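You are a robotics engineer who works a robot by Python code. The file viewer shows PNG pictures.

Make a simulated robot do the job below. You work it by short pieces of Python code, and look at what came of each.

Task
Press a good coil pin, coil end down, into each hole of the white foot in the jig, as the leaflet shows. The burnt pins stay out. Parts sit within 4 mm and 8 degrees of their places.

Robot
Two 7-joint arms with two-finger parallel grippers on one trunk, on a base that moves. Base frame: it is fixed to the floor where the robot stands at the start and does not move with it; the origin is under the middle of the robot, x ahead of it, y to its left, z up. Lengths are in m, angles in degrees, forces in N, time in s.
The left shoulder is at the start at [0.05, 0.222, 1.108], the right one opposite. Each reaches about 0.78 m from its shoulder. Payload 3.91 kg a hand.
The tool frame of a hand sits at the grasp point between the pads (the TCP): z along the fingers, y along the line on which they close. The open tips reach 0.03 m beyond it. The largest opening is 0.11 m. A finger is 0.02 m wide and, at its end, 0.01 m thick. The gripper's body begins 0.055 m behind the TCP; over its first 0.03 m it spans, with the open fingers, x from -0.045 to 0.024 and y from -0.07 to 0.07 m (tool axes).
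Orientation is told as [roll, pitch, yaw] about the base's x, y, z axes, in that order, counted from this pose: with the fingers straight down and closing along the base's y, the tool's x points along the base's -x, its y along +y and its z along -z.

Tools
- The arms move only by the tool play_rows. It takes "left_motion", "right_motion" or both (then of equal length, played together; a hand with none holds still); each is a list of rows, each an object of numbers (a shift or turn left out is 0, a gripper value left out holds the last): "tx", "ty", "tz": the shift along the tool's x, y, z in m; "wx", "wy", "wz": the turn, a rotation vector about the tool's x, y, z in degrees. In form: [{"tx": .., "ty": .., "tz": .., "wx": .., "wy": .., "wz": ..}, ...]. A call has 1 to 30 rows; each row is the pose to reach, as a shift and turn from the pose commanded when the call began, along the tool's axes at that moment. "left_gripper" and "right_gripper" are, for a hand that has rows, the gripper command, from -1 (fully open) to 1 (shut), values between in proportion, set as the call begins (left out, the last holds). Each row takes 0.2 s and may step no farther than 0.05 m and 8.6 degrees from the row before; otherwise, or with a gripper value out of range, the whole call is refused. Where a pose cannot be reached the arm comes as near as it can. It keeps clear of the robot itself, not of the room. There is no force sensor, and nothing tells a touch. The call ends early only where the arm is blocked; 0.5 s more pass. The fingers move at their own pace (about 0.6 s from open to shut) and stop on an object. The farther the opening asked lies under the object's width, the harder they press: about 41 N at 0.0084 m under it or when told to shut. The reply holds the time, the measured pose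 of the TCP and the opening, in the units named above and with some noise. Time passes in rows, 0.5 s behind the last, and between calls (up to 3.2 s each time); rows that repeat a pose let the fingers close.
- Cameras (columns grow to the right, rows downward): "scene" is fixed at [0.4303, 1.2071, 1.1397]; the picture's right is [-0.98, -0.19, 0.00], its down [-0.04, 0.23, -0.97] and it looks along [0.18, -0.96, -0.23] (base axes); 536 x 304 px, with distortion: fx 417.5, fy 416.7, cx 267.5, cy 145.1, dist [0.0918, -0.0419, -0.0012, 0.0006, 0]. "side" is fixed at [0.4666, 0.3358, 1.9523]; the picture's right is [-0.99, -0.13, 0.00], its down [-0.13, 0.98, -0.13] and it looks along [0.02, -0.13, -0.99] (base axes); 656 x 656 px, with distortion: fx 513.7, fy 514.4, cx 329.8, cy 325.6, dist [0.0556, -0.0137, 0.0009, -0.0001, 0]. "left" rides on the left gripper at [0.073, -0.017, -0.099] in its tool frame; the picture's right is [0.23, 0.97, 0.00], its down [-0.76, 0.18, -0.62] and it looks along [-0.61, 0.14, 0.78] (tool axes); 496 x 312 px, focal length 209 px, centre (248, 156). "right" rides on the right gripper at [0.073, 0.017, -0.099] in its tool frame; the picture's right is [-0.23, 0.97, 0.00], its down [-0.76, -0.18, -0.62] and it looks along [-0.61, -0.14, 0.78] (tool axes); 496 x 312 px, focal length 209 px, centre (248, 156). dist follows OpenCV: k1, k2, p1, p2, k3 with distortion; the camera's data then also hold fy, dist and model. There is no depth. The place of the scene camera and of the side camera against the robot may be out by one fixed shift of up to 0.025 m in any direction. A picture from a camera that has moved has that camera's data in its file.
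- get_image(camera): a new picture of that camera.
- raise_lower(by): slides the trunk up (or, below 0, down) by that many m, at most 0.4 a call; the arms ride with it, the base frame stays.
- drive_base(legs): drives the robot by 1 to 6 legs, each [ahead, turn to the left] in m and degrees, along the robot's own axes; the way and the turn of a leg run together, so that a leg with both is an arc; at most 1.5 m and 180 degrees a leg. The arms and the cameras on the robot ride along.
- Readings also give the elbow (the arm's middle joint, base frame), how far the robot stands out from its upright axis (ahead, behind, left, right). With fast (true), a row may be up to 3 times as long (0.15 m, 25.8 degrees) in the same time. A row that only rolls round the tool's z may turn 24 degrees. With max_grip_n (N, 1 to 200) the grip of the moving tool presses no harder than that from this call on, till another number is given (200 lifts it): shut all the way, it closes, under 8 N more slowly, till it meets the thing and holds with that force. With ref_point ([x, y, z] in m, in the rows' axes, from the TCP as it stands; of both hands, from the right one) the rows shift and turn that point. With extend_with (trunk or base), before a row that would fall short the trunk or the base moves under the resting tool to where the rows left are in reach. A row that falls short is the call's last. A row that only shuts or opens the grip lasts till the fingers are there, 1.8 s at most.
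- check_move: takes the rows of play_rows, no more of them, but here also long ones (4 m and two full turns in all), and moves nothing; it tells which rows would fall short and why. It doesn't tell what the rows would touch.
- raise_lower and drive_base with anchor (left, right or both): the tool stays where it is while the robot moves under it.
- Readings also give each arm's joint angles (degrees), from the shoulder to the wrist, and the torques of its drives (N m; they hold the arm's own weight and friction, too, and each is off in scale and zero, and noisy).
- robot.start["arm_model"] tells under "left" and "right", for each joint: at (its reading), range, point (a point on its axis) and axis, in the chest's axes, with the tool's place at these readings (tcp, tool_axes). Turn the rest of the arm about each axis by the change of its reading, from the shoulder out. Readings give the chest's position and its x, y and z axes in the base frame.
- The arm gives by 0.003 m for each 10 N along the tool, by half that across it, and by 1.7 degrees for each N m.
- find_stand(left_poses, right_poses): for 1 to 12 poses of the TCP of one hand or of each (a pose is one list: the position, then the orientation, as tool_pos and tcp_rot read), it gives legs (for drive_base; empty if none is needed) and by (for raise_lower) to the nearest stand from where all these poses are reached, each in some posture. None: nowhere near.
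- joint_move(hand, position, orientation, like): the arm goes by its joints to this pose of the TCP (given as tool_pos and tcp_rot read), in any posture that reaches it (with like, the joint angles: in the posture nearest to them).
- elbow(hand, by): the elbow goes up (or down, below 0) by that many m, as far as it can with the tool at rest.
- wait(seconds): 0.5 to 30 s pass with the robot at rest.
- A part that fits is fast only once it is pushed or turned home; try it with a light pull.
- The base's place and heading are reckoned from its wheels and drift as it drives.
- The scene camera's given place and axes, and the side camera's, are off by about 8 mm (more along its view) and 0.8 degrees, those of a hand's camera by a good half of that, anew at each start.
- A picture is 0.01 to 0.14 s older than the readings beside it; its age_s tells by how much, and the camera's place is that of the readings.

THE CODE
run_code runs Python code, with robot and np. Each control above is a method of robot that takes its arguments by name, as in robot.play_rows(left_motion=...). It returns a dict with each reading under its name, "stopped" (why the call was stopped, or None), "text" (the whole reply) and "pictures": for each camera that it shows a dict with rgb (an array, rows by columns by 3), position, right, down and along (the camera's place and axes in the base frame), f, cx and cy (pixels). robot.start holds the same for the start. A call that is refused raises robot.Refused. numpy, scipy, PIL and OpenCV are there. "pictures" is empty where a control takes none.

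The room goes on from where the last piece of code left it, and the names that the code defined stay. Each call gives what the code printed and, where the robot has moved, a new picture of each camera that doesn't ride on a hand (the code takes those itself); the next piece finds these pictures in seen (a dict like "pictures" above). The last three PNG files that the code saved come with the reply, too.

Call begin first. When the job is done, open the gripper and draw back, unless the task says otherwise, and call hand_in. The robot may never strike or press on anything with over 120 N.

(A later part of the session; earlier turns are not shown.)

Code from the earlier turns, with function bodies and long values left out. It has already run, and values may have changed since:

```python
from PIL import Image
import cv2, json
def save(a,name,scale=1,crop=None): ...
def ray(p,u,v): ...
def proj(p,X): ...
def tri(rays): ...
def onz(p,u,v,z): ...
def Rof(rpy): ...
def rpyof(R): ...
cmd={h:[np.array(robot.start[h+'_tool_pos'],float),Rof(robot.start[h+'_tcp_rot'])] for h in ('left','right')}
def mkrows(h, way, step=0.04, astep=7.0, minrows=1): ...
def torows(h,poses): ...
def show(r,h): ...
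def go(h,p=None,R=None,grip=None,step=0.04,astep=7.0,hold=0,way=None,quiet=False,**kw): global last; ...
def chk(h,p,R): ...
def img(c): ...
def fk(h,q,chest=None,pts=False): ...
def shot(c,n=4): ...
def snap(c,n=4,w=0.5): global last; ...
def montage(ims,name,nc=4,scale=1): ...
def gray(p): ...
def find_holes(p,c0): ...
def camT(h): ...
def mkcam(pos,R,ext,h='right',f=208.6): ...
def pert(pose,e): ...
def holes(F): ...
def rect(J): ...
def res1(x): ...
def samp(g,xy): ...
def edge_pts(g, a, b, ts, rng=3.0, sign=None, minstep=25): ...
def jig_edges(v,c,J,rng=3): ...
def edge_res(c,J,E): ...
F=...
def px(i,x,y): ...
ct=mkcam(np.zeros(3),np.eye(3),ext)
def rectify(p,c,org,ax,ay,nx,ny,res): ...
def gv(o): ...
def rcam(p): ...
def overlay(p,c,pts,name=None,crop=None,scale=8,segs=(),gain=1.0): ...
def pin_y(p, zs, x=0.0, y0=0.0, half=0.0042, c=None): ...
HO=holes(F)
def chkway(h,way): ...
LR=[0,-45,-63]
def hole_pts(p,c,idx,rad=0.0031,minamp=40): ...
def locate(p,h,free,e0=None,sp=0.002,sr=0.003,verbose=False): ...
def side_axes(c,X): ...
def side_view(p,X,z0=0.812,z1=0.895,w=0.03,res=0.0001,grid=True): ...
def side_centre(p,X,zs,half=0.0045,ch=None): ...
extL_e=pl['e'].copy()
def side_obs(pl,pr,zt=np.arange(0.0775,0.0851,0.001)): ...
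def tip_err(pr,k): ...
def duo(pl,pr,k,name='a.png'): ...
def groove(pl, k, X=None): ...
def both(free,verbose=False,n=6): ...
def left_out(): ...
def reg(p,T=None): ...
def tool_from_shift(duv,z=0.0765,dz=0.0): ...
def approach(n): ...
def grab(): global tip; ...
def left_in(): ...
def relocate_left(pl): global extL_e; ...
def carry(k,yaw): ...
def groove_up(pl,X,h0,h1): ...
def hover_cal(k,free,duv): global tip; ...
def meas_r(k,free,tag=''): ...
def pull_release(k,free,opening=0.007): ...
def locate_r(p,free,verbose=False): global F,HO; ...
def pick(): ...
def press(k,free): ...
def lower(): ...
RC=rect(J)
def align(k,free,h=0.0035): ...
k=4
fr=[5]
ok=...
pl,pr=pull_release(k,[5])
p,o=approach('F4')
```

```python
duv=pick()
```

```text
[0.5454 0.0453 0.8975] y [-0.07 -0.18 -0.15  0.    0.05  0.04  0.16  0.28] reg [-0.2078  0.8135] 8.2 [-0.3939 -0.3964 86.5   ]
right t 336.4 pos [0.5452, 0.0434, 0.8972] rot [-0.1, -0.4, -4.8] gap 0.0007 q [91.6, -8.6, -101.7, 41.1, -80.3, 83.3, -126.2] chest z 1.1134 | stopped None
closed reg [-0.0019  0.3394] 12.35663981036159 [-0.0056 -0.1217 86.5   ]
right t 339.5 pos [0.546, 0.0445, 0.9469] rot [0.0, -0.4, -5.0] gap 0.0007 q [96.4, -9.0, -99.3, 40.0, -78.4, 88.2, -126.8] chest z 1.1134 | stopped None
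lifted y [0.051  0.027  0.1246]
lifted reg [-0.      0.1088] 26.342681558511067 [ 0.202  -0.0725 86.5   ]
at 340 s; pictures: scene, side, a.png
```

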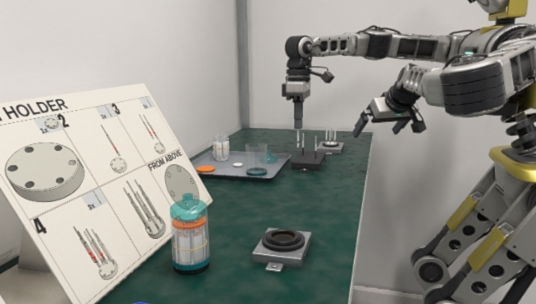

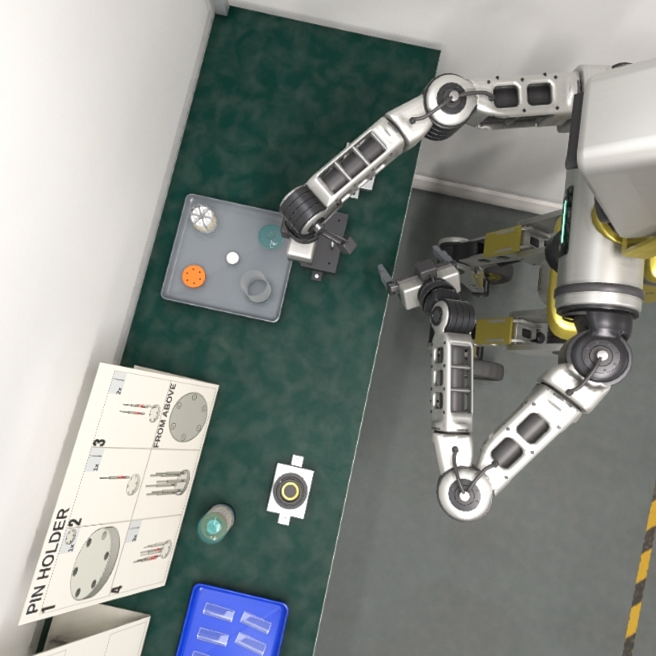

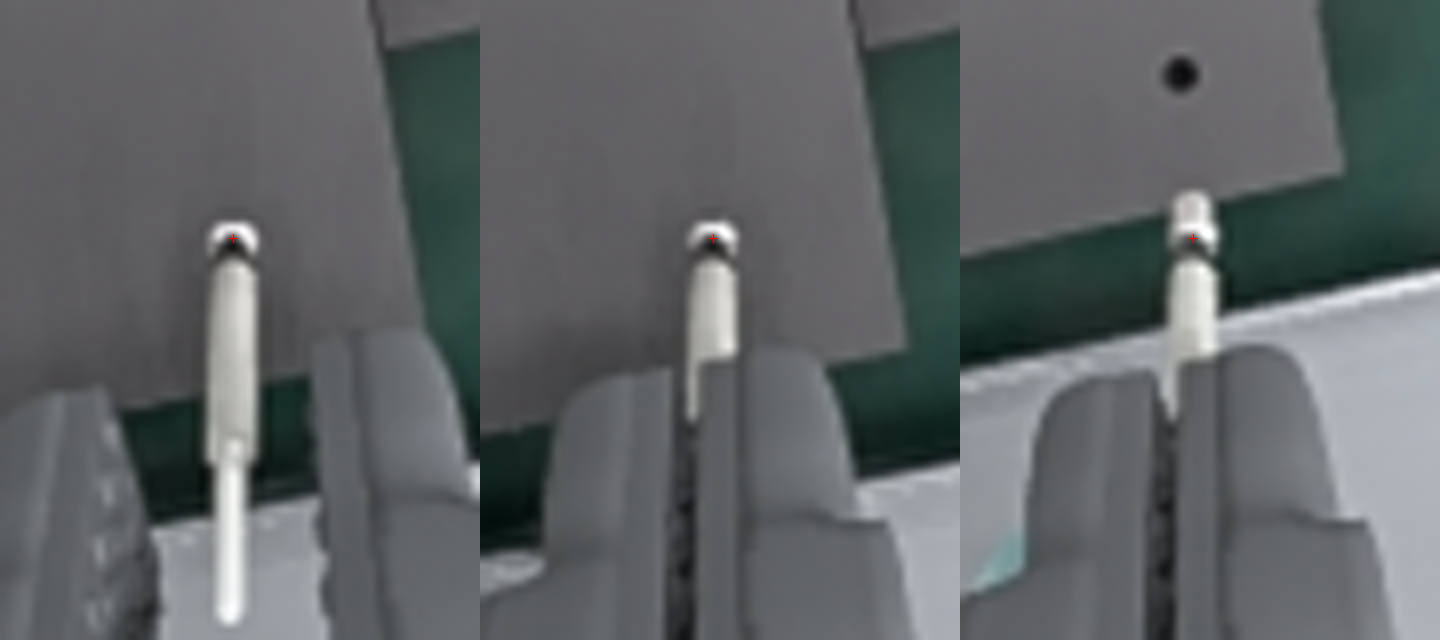

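```python
k=5; yaw5=np.degrees(F[4])-60-90; print(yaw5)
carry(k,yaw5)
left_in()
go('right',np.r_[HO[k,:2],0.929],step=0.004)
pl,pr=hover_cal(k,[5],duv); print(pr['nE'],pr['e'][:3]*1000)
duo(pl,pr,k)
tops=[h+[0,0,0.0695] for h in HO[:5]]
overlay(pr,pr['cam'],list(HO)+tops,'b.png',(170,20,330,180),6,[(RC[j],RC[(j+1)%4]) for j in range(4)]);
pos,R=pr['pose']; print(np.array([R.T@(t-pos) for t in tops])*1000)
```

```text
-126.37552366120399
right t 347.6 pos [0.4729, -0.2002, 0.936] rot [0.0, 0.2, -126.2] gap 0.0007 q [108.5, 41.2, -113.3, 95.3, -77.1, 78.0, -3.9] chest z 1.1131 | stopped None
left t 348.7 pos [0.3609, -0.0107, 0.9102] rot [-0.1, -44.8, -62.9] gap 0.1101 q [74.8, 39.9, -89.8, 130.3, -129.7, 51.4, -143.9] chest z 1.1124 | stopped None
left t 350.1 pos [0.4034, -0.096, 0.8692] rot [0.0, -45.0, -63.1] gap 0.1101 q [71.1, 21.2, -91.6, 109.8, -133.9, 48.9, -144.3] chest z 1.1125 | stopped None
right t 350.8 pos [0.4743, -0.1999, 0.93] rot [0.0, 0.3, -126.2] gap 0.0007 q [107.9, 41.1, -113.4, 95.3, -77.5, 77.4, -3.8] chest z 1.1124 | stopped None
left inliers 37 [-1.0656 -0.9236 -0.0434] [-0.0621 -0.2349  0.6109]
tip-hole [-0.6162  0.8181 19.3997] groove 38.59972577022946 dz -0.8000000000001617 foot [-0.5538 -0.2043] -1.586907433414456 {5: [0.0, -0.0]}
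tip [ 0.4387 -0.0171 85.7   ]
side offs [[    nan     nan     nan     nan  2.8334 -0.2453]
 [    nan     nan     nan     nan  1.3819  7.8364]]
[6, 12, 12, 7] [-0.5371  0.5622  0.3077]
[[ 13.4876  -7.0364  36.415 ]
 [ 13.5451 -22.7939  36.4436]
 [ -0.0726 -30.7225  36.4552]
 [-13.7477 -22.8935  36.4382]
 [-13.8053  -7.136   36.4096]]
at 351 s; pictures: scene, side, a.png, b.png
```

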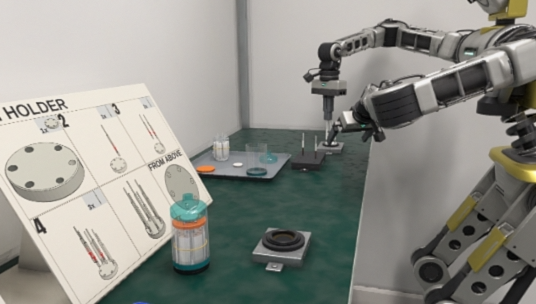

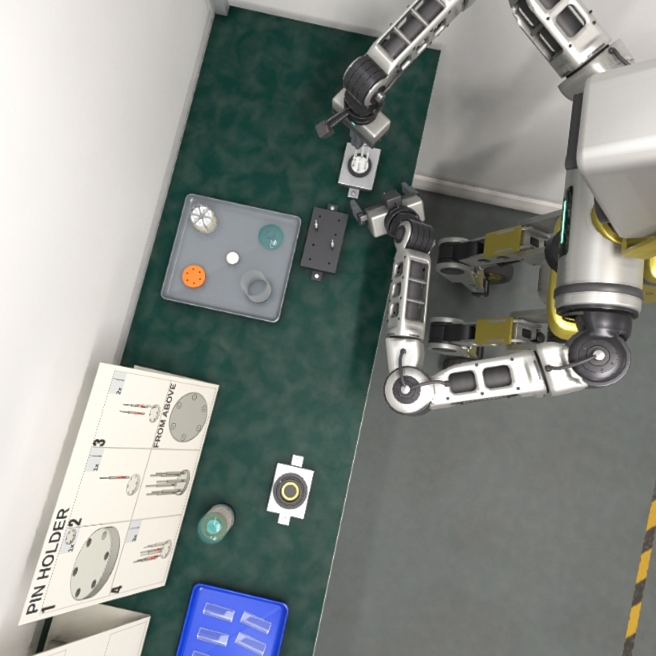

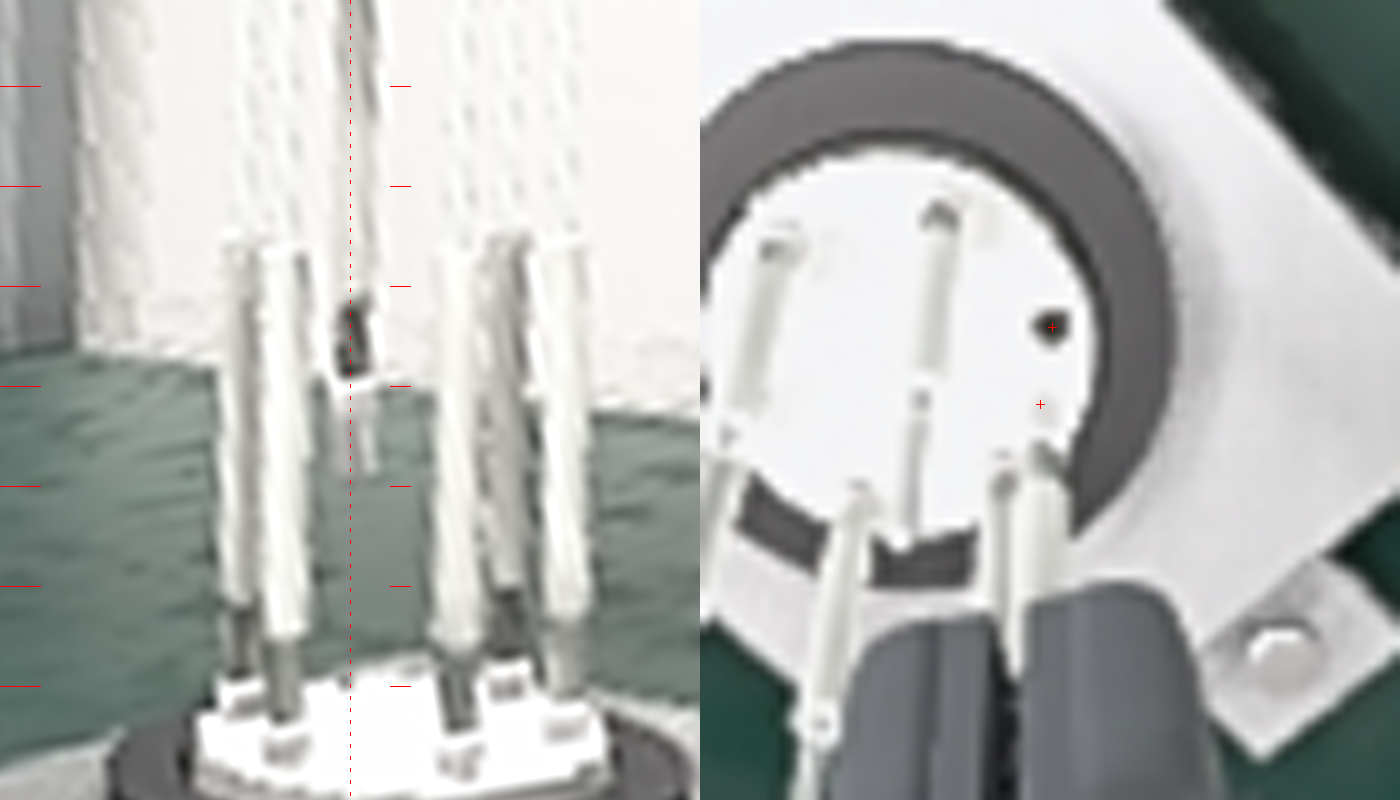

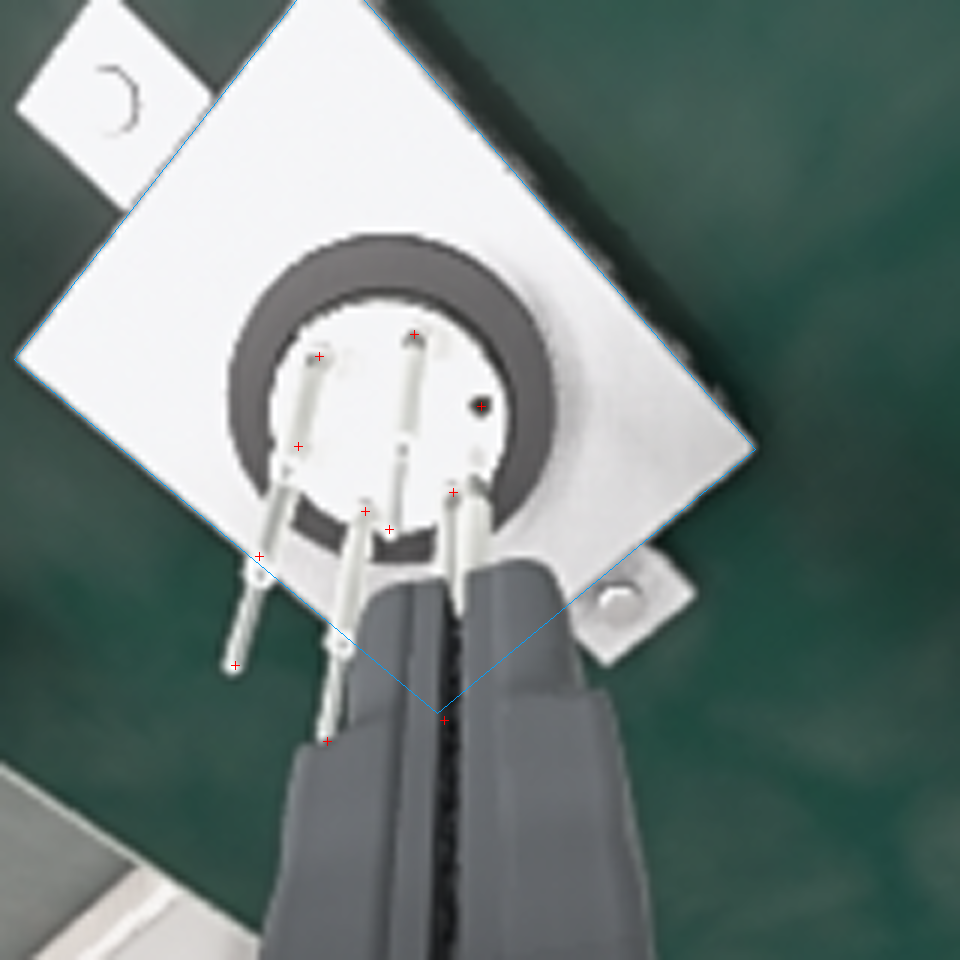

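```python
fr=[]
ok=align(k,fr,0.0035)
if ok: ok=press(k,fr)
print(ok)
pl,pr=both(fr); print(groove(pl,k)); duo(pl,pr,k)
```

```text
hover cmd [ 0.4745 -0.199   0.929 ] tip-hole [-0.29  1.03 20.31] lag 0.42 foot [-0.53 -0.2 ] -1.6 tq 11.76
align cmd [ 0.4747 -0.2     0.9122] tip-hole [ 0.67 -0.86  2.64] lag -0.44 foot [-0.53 -0.2 ] -1.6 tq 12.09
align cmd [ 0.4743 -0.1995  0.9122] tip-hole [0.42 0.17 2.67] lag -0.41 foot [-0.53 -0.2 ] -1.6 tq 11.59
align cmd [ 0.4741 -0.1996  0.9122] tip-hole [0.42 0.15 2.63] lag -0.45 foot [-0.53 -0.2 ] -1.6 tq 11.76
align cmd [ 0.4738 -0.1997  0.9122] tip-hole [-0.55 -0.08  2.66] lag -0.42 foot [-0.53 -0.2 ] -1.6 tq 11.6
align cmd [ 0.4742 -0.1996  0.9122] tip-hole [-0.46 -0.03  2.72] lag -0.36 foot [-0.53 -0.2 ] -1.6 tq 11.7
align cmd [ 0.4744 -0.1996  0.9122] tip-hole [-0.46 -0.03  2.68] lag -0.4 foot [-0.53 -0.2 ] -1.6 tq 11.74
align cmd [ 0.4747 -0.1996  0.9122] tip-hole [0.43 0.21 2.71] lag -0.37 foot [-0.53 -0.2 ] -1.6 tq 11.82
align cmd [ 0.4745 -0.1997  0.9122] tip-hole [0.5  0.2  3.78] lag 0.7 foot [-0.53 -0.2 ] -1.6 tq 11.69
False
(np.float64(13.7), np.float64(21.3))
at 362 s; pictures: scene, side, a.png
```

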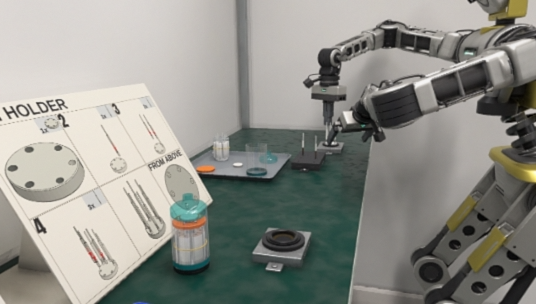

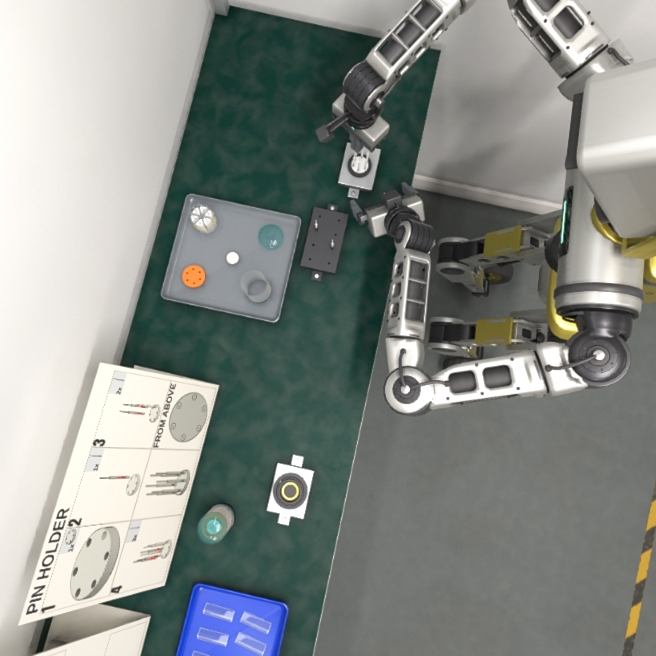

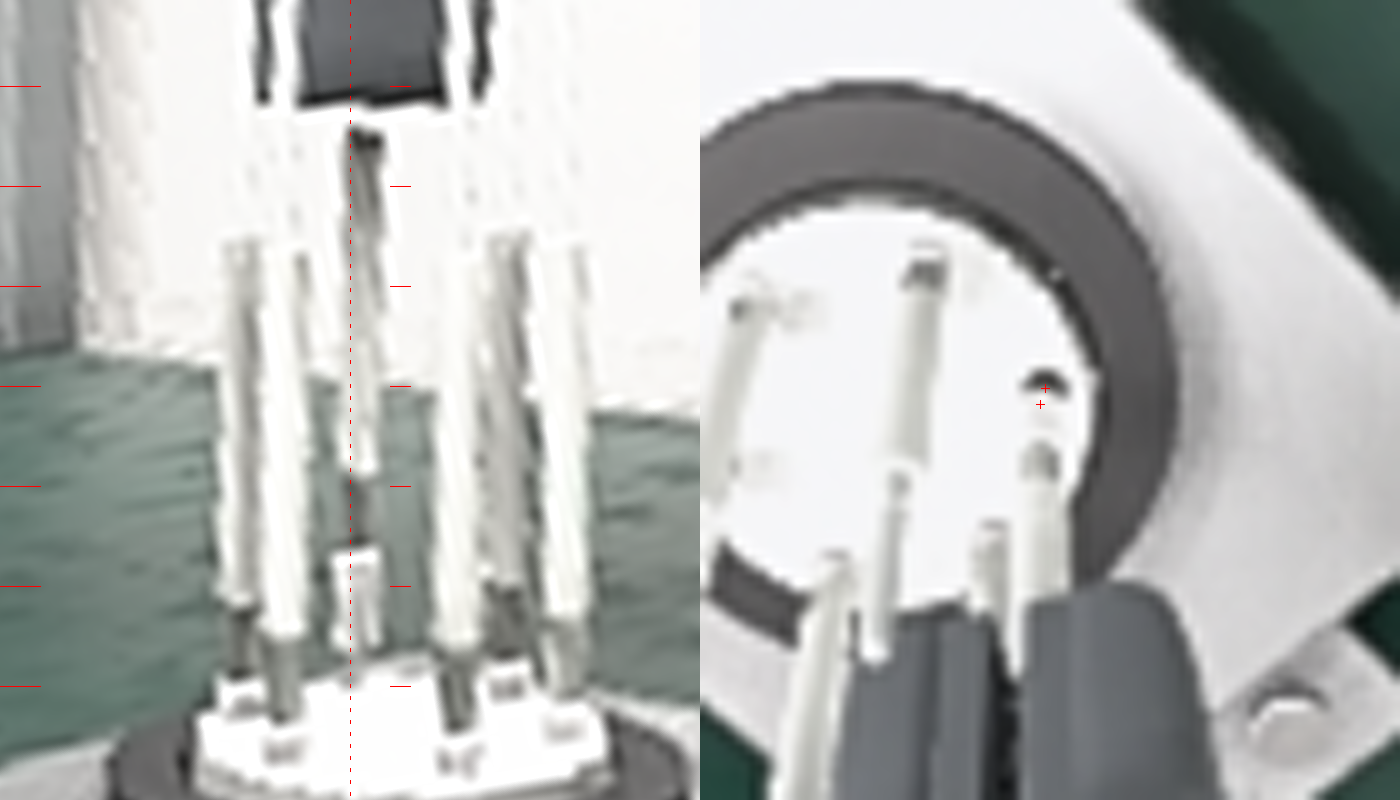

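```python
go('right',[0.47445,-0.1995,0.9118],hold=1,quiet=True)
pr,e=meas_r(k,fr,'mid')
assert np.linalg.norm(e[:2])<0.0007
ok=press(k,fr); print(ok)
pl,pr=both(fr); print(groove(pl,k)); duo(pl,pr,k)
```

```text
mid cmd [ 0.4744 -0.1995  0.9118] tip-hole [-0.46 -0.    2.73] lag 0.04 foot [-0.53 -0.2 ] -1.6 tq 11.74
press cmd [ 0.4744 -0.1995  0.9106] tip-hole [-0.46 -0.03  1.67] lag 0.18 foot [-0.53 -0.2 ] -1.6 tq 11.73
press cmd [ 0.4744 -0.1995  0.9094] tip-hole [-0.17 -0.08  0.79] lag 0.5 foot [-0.53 -0.2 ] -1.6 tq 11.56
press cmd [ 0.4744 -0.1995  0.9082] tip-hole [-0.16 -0.07 -0.76] lag 0.15 foot [-0.53 -0.2 ] -1.6 tq 10.93
press cmd [ 0.4744 -0.1995  0.907 ] tip-hole [-0.07  0.14 -1.15] lag 0.96 foot [-0.53 -0.2 ] -1.6 tq 10.23
press cmd [ 0.4744 -0.1995  0.9058] tip-hole [ 0.12  0.25 -1.79] lag 1.52 foot [-0.53 -0.2 ] -1.6 tq 10.25
press cmd [ 0.4744 -0.1995  0.9046] tip-hole [ 0.15  0.29 -2.12] lag 2.39 foot [-0.53 -0.2 ] -1.6 tq 9.94
press cmd [ 0.4744 -0.1995  0.9034] tip-hole [ 0.25  0.45 -3.24] lag 2.47 foot [-0.53 -0.2 ] -1.6 tq 9.54
press cmd [ 0.4744 -0.1995  0.9022] tip-hole [ 0.44  0.61 -4.18] lag 2.73 foot [-0.53 -0.2 ] -1.6 tq 9.0
press cmd [ 0.4744 -0.1995  0.901 ] tip-hole [ 0.56  0.74 -6.04] lag 2.07 foot [-0.53 -0.2 ] -1.6 tq 9.57
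press cmd [ 0.4744 -0.1995  0.8998] tip-hole [ 0.61  0.77 -7.5 ] lag 1.81 foot [-0.53 -0.2 ] -1.6 tq 9.27
press cmd [ 0.4744 -0.1995  0.8986] tip-hole [ 0.55  0.79 -7.67] lag 2.83 foot [-0.53 -0.2 ] -1.6 tq 9.0
press cmd [ 0.4744 -0.1995  0.8974] tip-hole [ 0.55  0.78 -7.86] lag 3.85 foot [-0.53 -0.2 ] -1.6 tq 8.54
press cmd [ 0.4744 -0.1995  0.8962] tip-hole [ 0.57  0.76 -7.91] lag 5.0 foot [-0.53 -0.2 ] -1.6 tq 7.68
press cmd [ 0.4744 -0.1995  0.895 ] tip-hole [ 0.64  0.72 -7.98] lag 6.13 foot [-0.53 -0.2 ] -1.6 tq 7.07
True
(np.float64(2.9), np.float64(10.3))
at 376 s; pictures: scene, side, a.png
```

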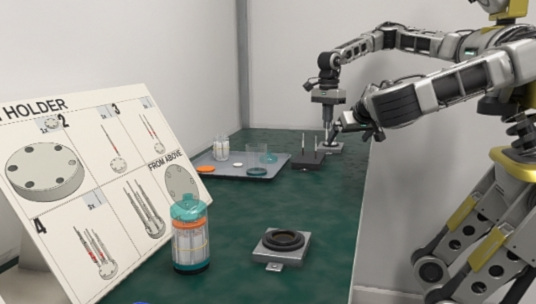

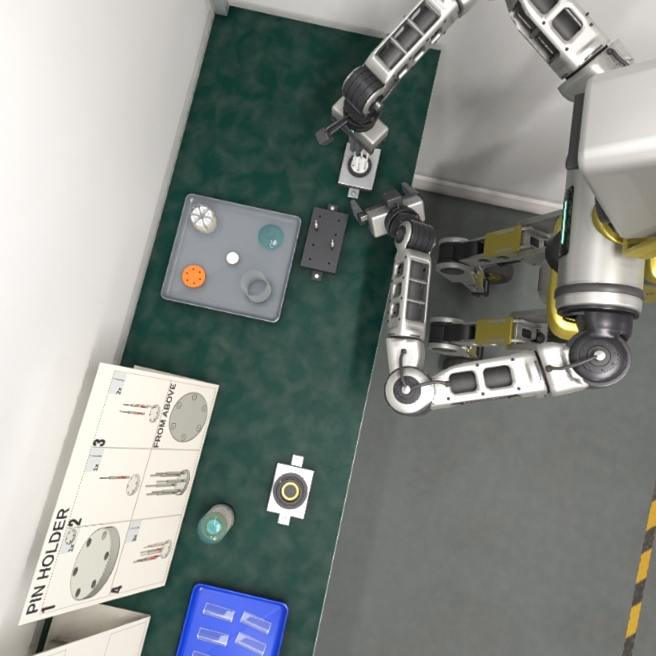

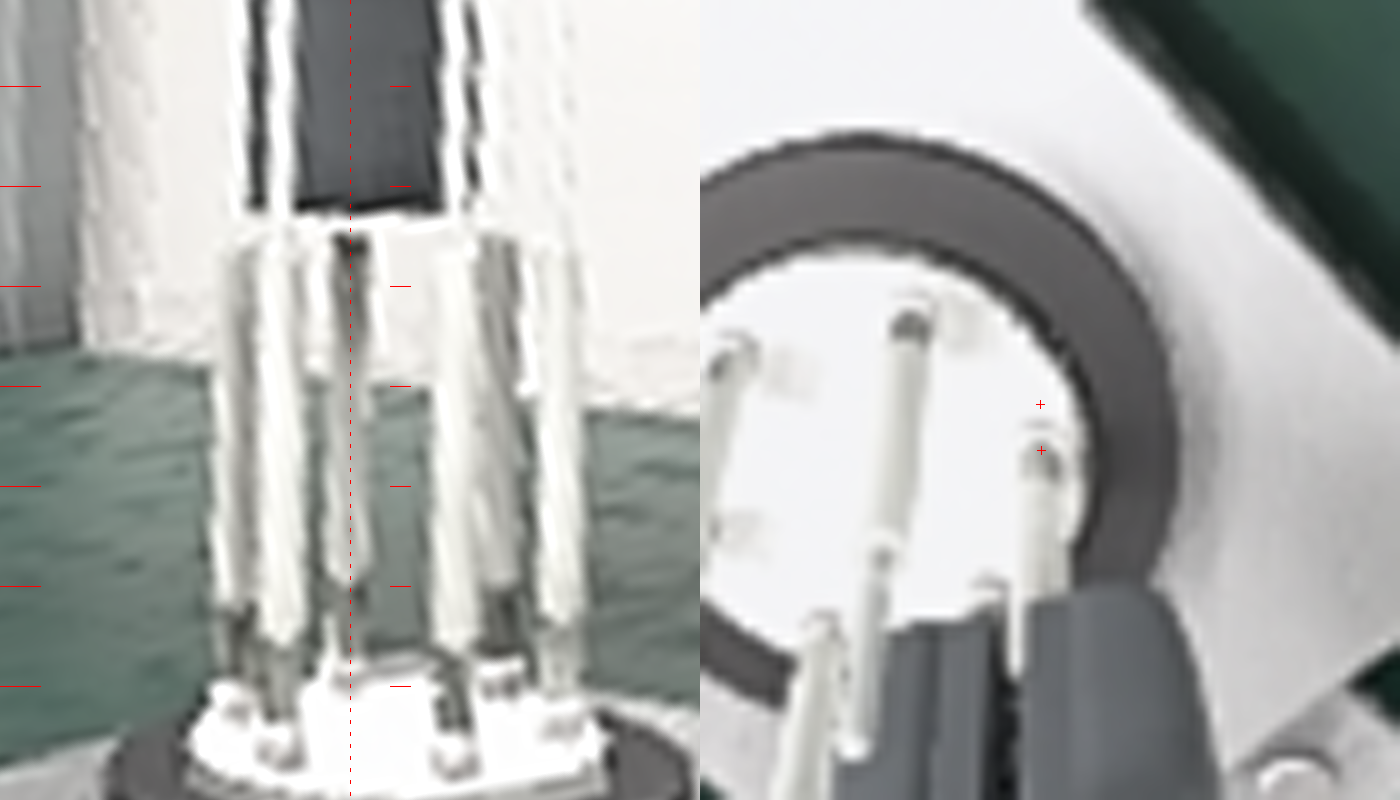

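```python
pl,pr=pull_release(k,[])
```

```text
home  cmd [ 0.4744 -0.1995  0.895 ] tip-hole [ 0.66  0.74 -7.95] lag 6.16 foot [-0.53 -0.2 ] -1.6 tq 7.09
down  cmd [ 0.4744 -0.1995  0.9009] tip-hole [-0.13 -0.26 -7.66] lag 0.58 foot [-0.53 -0.2 ] -1.6 tq 10.6
right t 382.8 pos [0.4742, -0.2009, 0.9024] rot [0.2, 0.2, -126.0] gap 0.0071 q [105.6, 40.6, -115.8, 95.1, -79.4, 73.6, -3.5] chest z 1.1127 | stopped None
right t 384.7 pos [0.4752, -0.2015, 0.9362] rot [0.3, 0.2, -126.3] gap 0.0071 q [108.8, 41.1, -113.7, 95.0, -76.8, 77.9, -4.2] chest z 1.1128 | stopped None
groove (np.float64(2.9), np.float64(10.4)) (np.float64(5.1), np.float64(12.6)) (np.float64(3.8), np.float64(10.9))
at 385 s; pictures: scene, side, a.png, b.png
```

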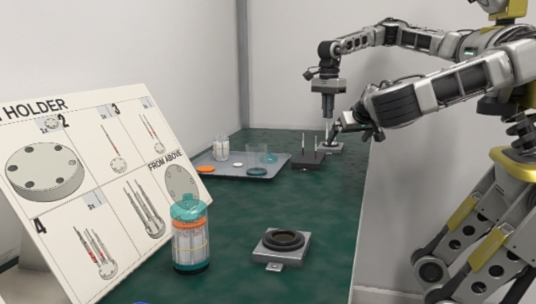

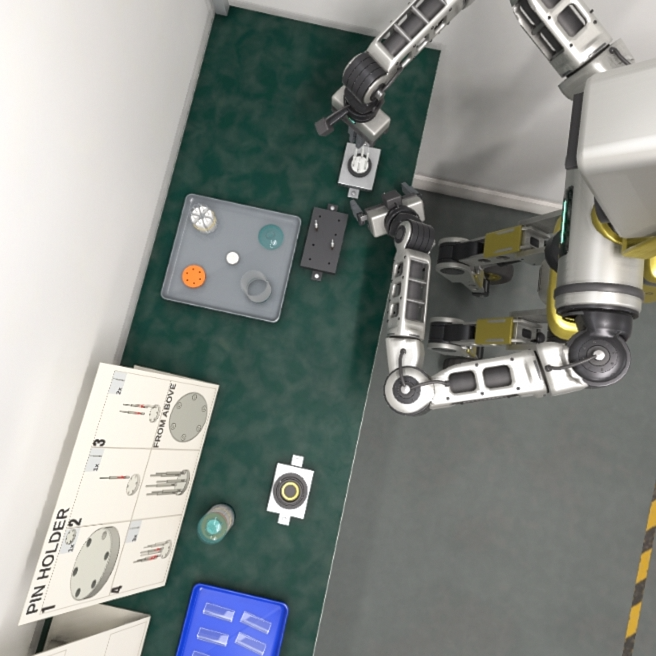

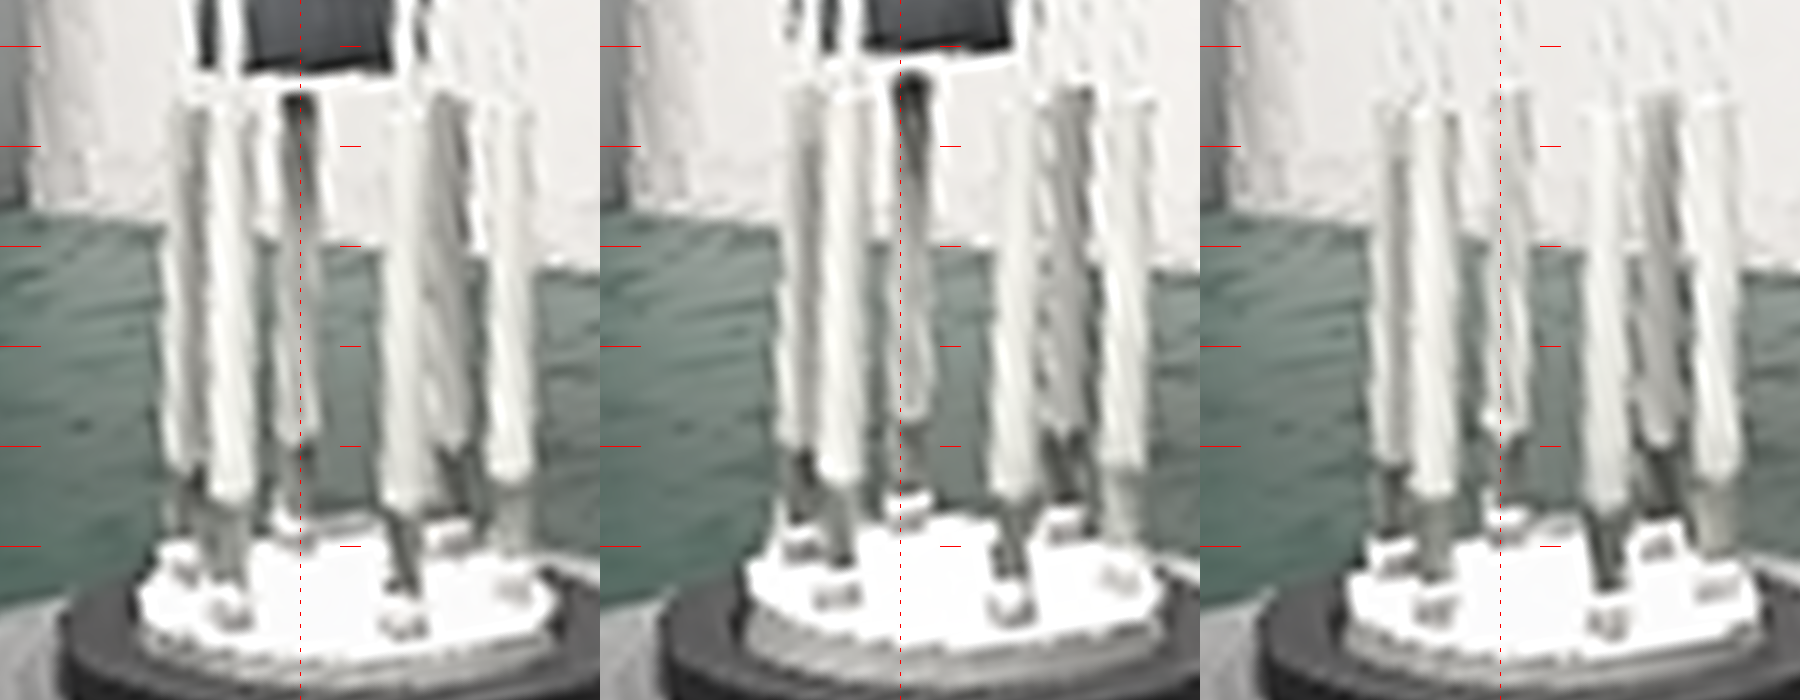

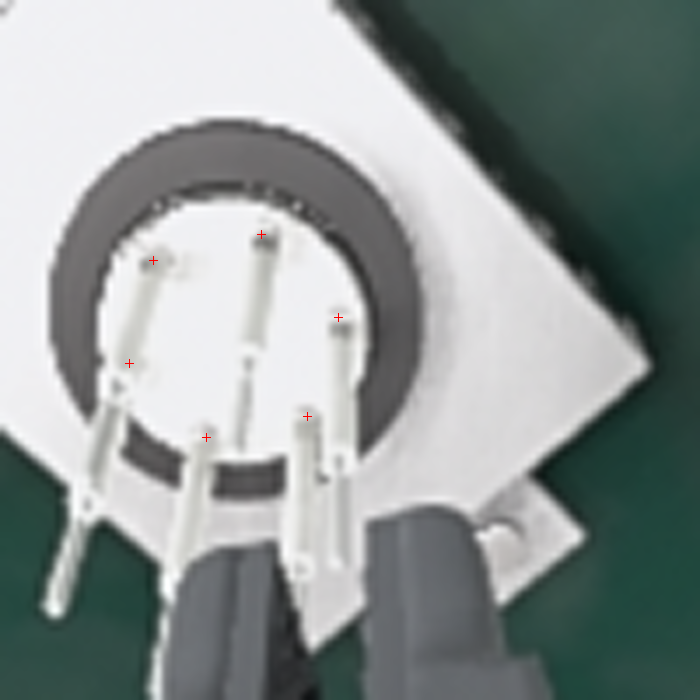

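```python
go('right',np.r_[cmd['right'][0][:2],0.99],step=0.015)
pl=snap('left',6); locate(pl,'left',[],e0=extL_e,sp=0.004,sr=0.008)
print('groove heights',[tuple(float(a) for a in groove(pl,j)) for j in range(6)])
left_out()
go('right',[0.44,-0.19,0.98],[0,-20,-10],grip=-1,step=0.02,astep=6)
go('right',[0.415,-0.19,0.94],[0,-35,-10],step=0.015,astep=5)
p1=snap('right',6); c=locate_r(p1,[],True)
a=overlay(p1,c,[h+[0,0,z] for h in HO for z in (0,0.0695)],None,(195,10,315,160),7)[::-1,::-1]
Image.fromarray(a.copy()).save('a.png')
go('right',[0.44,-0.03,0.96],[0,-30,0],step=0.025,astep=5)
p2=snap('right',4); Image.fromarray(cv2.resize(p2['rgb'][0:190,20:400][::-1,::-1].copy(),None,fx=4,fy=4,interpolation=cv2.INTER_CUBIC)).save('b.png')
```

```text
right t 386.3 pos [0.4755, -0.2014, 0.9905] rot [0.3, 0.2, -126.3] gap 0.0071 q [113.6, 41.0, -110.3, 93.4, -72.8, 84.6, -5.4] chest z 1.1127 | stopped None
groove heights [(3.6, 10.7), (3.5, 11.3), (3.7, 11.2), (3.3, 11.2), (3.3, 10.7), (3.7, 11.0)]
left t 388.7 pos [0.3277, 0.0556, 0.9275] rot [0.1, -45.0, -63.1] gap 0.1101 q [76.0, 57.0, -89.3, 142.3, -124.5, 48.4, -149.5] chest z 1.1127 | stopped None
right t 393.1 pos [0.4399, -0.1918, 0.9804] rot [0.0, -20.2, -10.3] gap 0.1099 q [116.2, 48.5, -111.1, 119.1, -95.6, 76.9, -99.6] chest z 1.1111 | stopped None
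right t 394.4 pos [0.4157, -0.1925, 0.9392] rot [-0.1, -35.2, -10.0] gap 0.1099 q [112.2, 50.4, -118.4, 134.6, -123.8, 76.1, -79.4] chest z 1.113 | stopped None
e [-0.4566 -0.3847 -0.5524] [-0.0166 -0.0446 -0.0625] foot shift [-0.5329 -0.2037] turn -1.568284141482131 {} [12, 10, 6, 6]
right t 396.7 pos [0.4408, -0.0319, 0.9577] rot [-0.1, -30.3, 0.0] gap 0.1099 q [108.8, 20.4, -107.2, 114.2, -109.1, 75.7, -82.2] chest z 1.1141 | stopped None
at 397 s; pictures: scene, side, a.png, b.png
```

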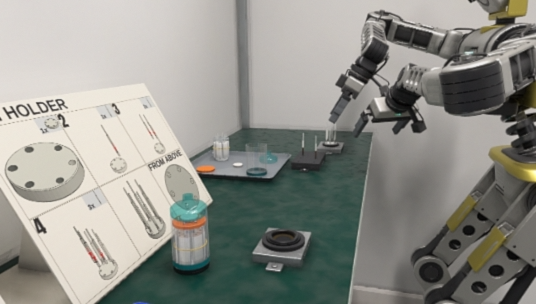

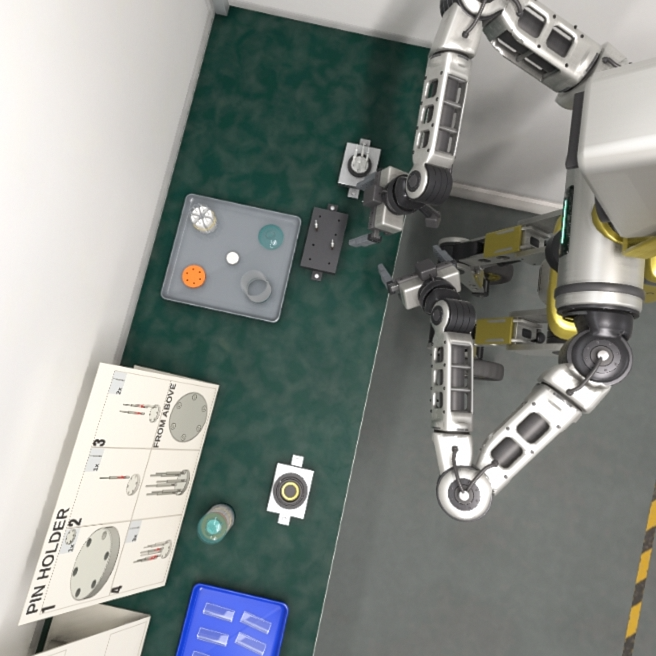

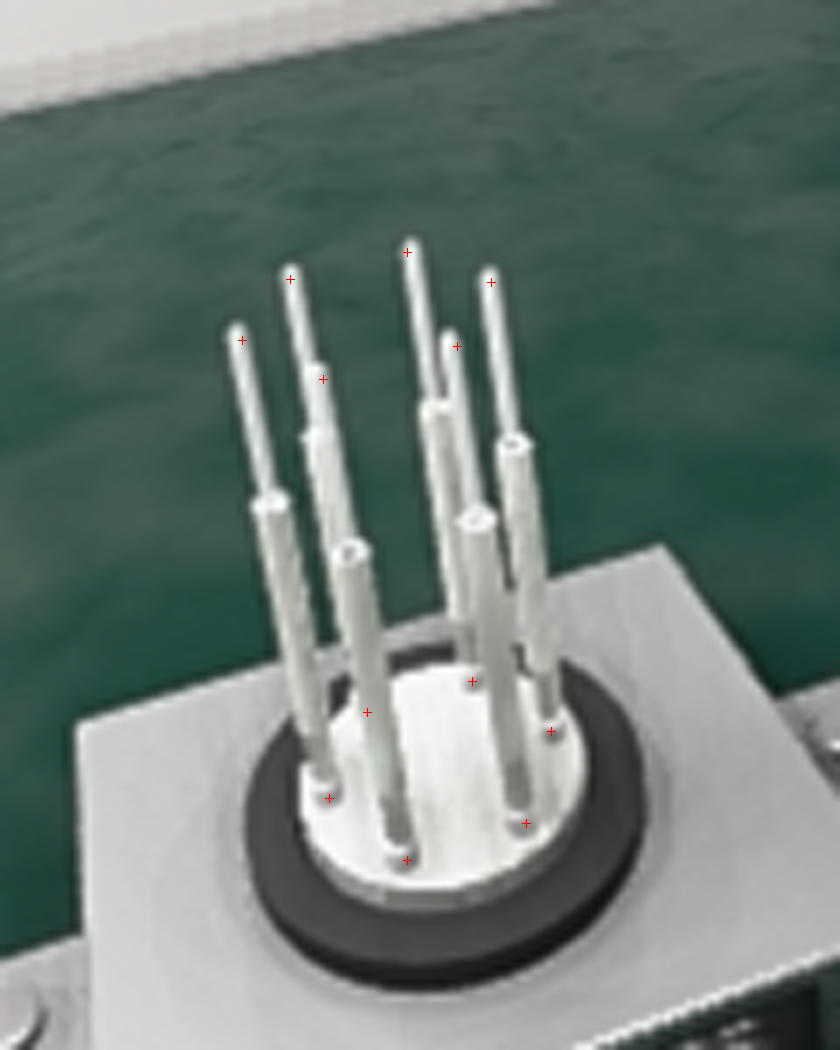

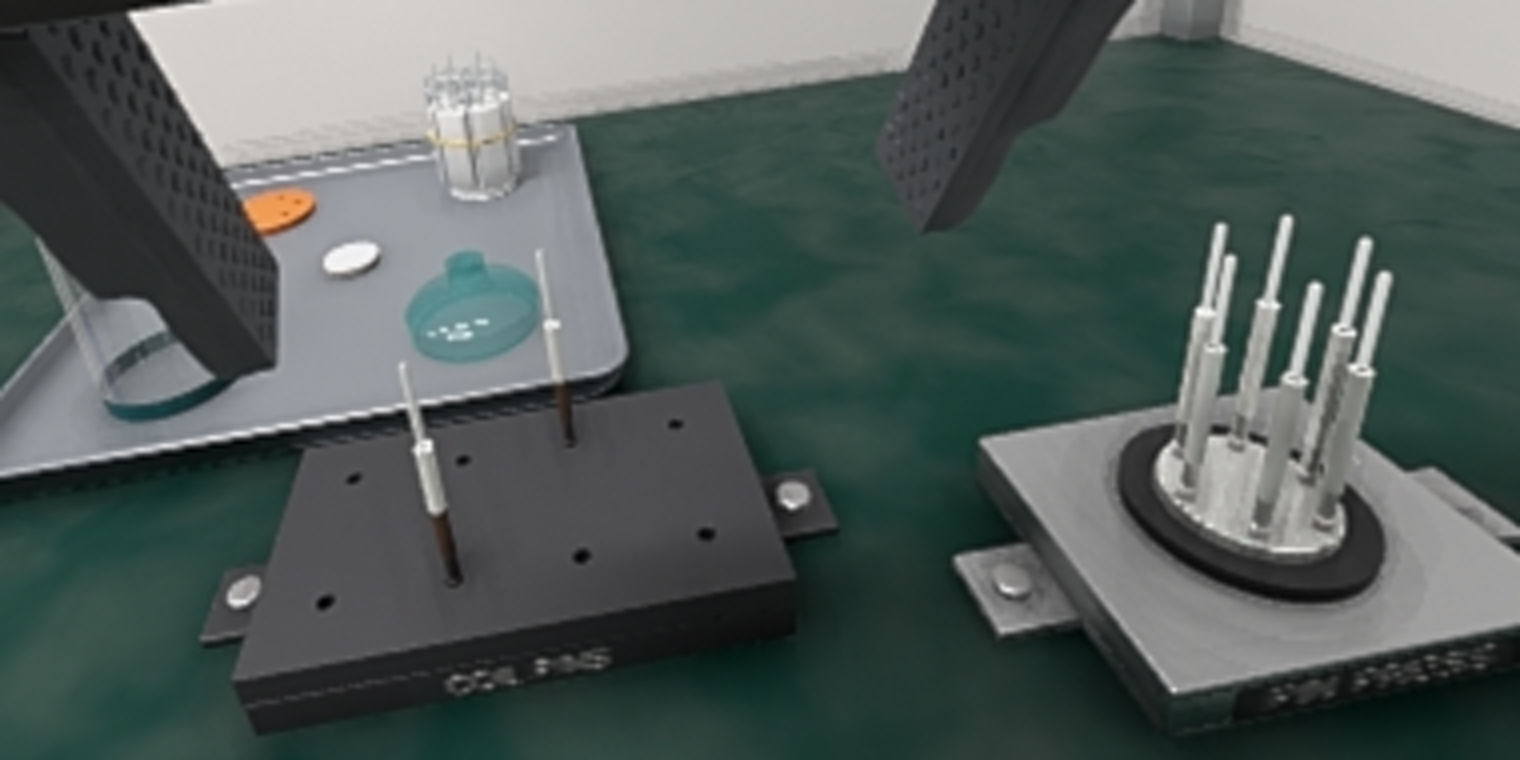

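```python
go('right',way=[([0.42,-0.06,1.02],[0,-25,0]),([0.38,-0.17,1.08],[0,-10,0])],step=0.03,astep=6)
go('left',way=[([0.345,0.07,0.98],LR),([0.38,0.18,1.05],[0,-15,-15])],step=0.03,astep=6)
last=robot.wait(seconds=2)
p=shot('right'); save(p,'a.png',3)
print(last['text'])
```

```text
right t 399.3 pos [0.3793, -0.1695, 1.0793] rot [0.2, -10.2, 0.1] gap 0.1099 q [122.8, 48.6, -96.3, 118.0, -71.8, 92.4, -111.0] chest z 1.114 | stopped None
left t 402.2 pos [0.3804, 0.1804, 1.0505] rot [-0.2, -14.9, -15.1] gap 0.1101 q [104.8, 54.8, -80.9, 124.3, -83.1, 93.9, -124.5] chest z 1.1145 | stopped None
time_s: 404.2
left_tool_pos: [0.3804, 0.18, 1.0504]
left_tcp_rot: [-0.1, -14.9, -15.2]
left_finger_gap: 0.1101
left_joint angles: [104.8, 54.8, -81.0, 124.3, -83.2, 93.8, -124.5]
left_joint torques: [11.8, -1.16, 4.42, -1.11, -0.21, -0.26, -0.18]
left_elbow: [0.2276, 0.455, 1.1666]
right_tool_pos: [0.3794, -0.1695, 1.0796]
right_tcp_rot: [0.2, -10.4, 0.0]
right_finger_gap: 0.1099
right_joint angles: [122.6, 48.6, -96.3, 118.1, -72.0, 92.2, -110.9]
right_joint torques: [8.59, -1.84, 4.59, -2.35, -0.08, -0.1, 0.13]
right_elbow: [0.2291, -0.4302, 1.2285]
trunk travel left (down, up): [-0.354, 0.128]
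robot x, y, heading: [0.0016, -0.0003, 0.0]
stands out: [0.414, 0.293, 0.516, 0.494]
chest position: [-0.0007, -0.0004, 1.1145]
chest axes: [[1.0, 0.0, 0.0], [0.0, 1.0, 0.0], [0.0, 0.0, 1.0]]
at 404 s; pictures: scene, side, a.png
```

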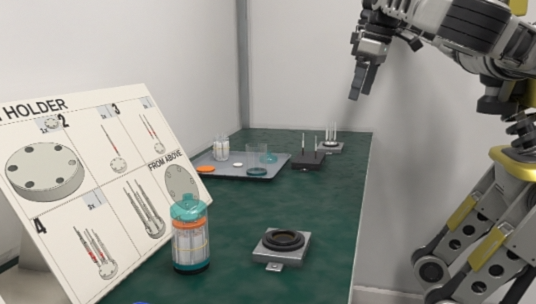

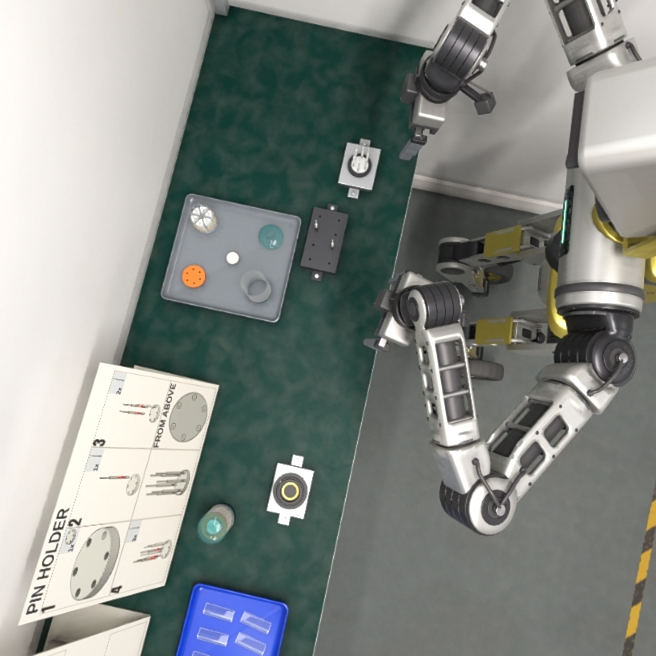

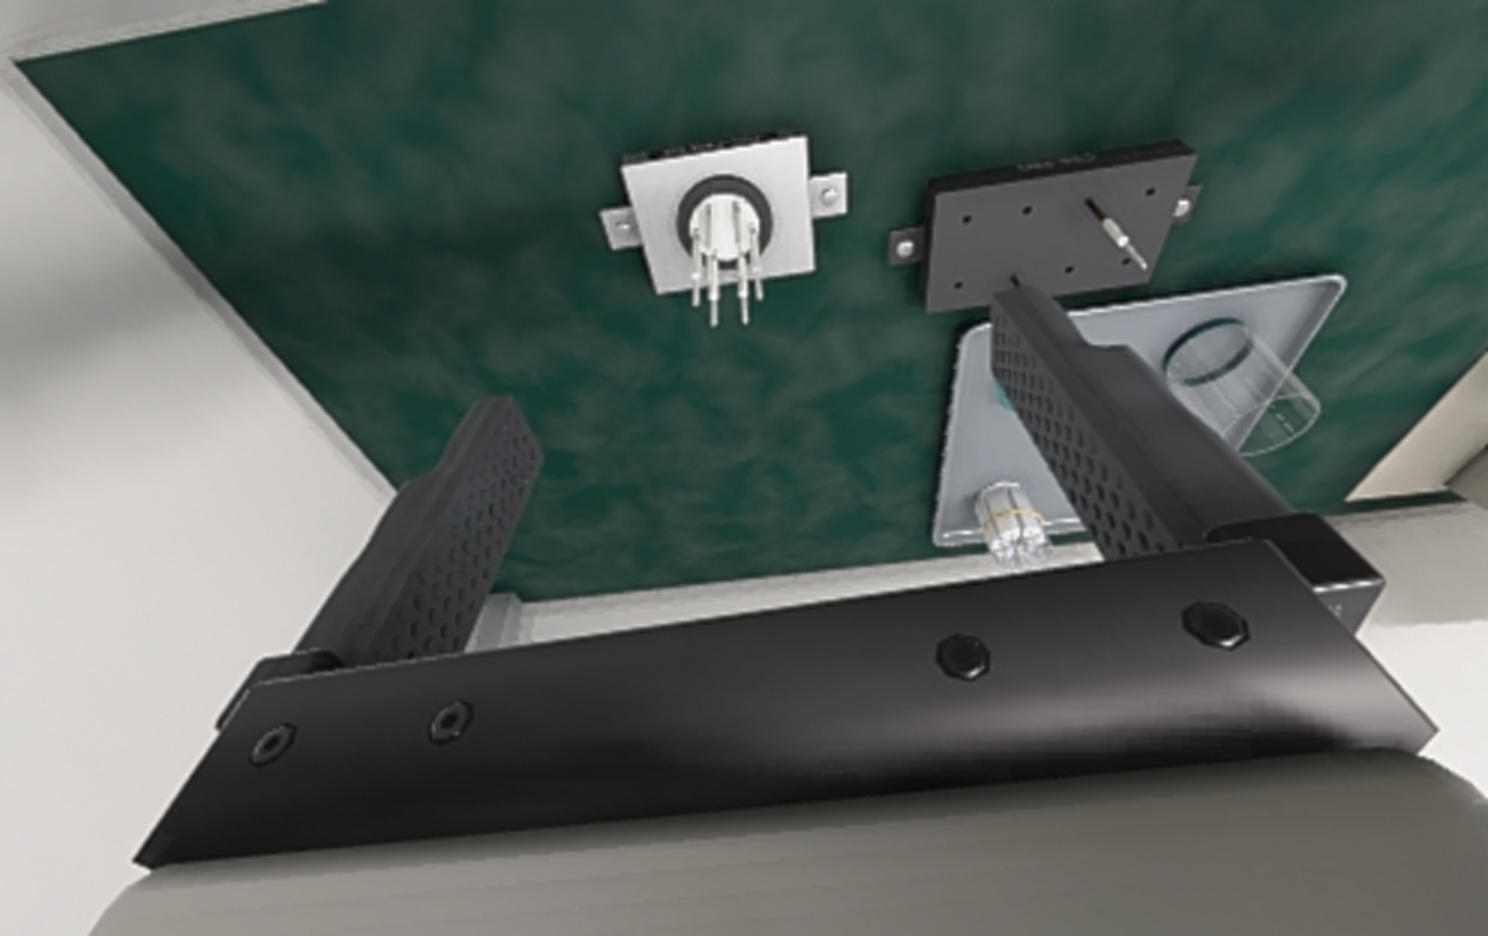

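Request:
hand_in()

```text
Handed in.
```

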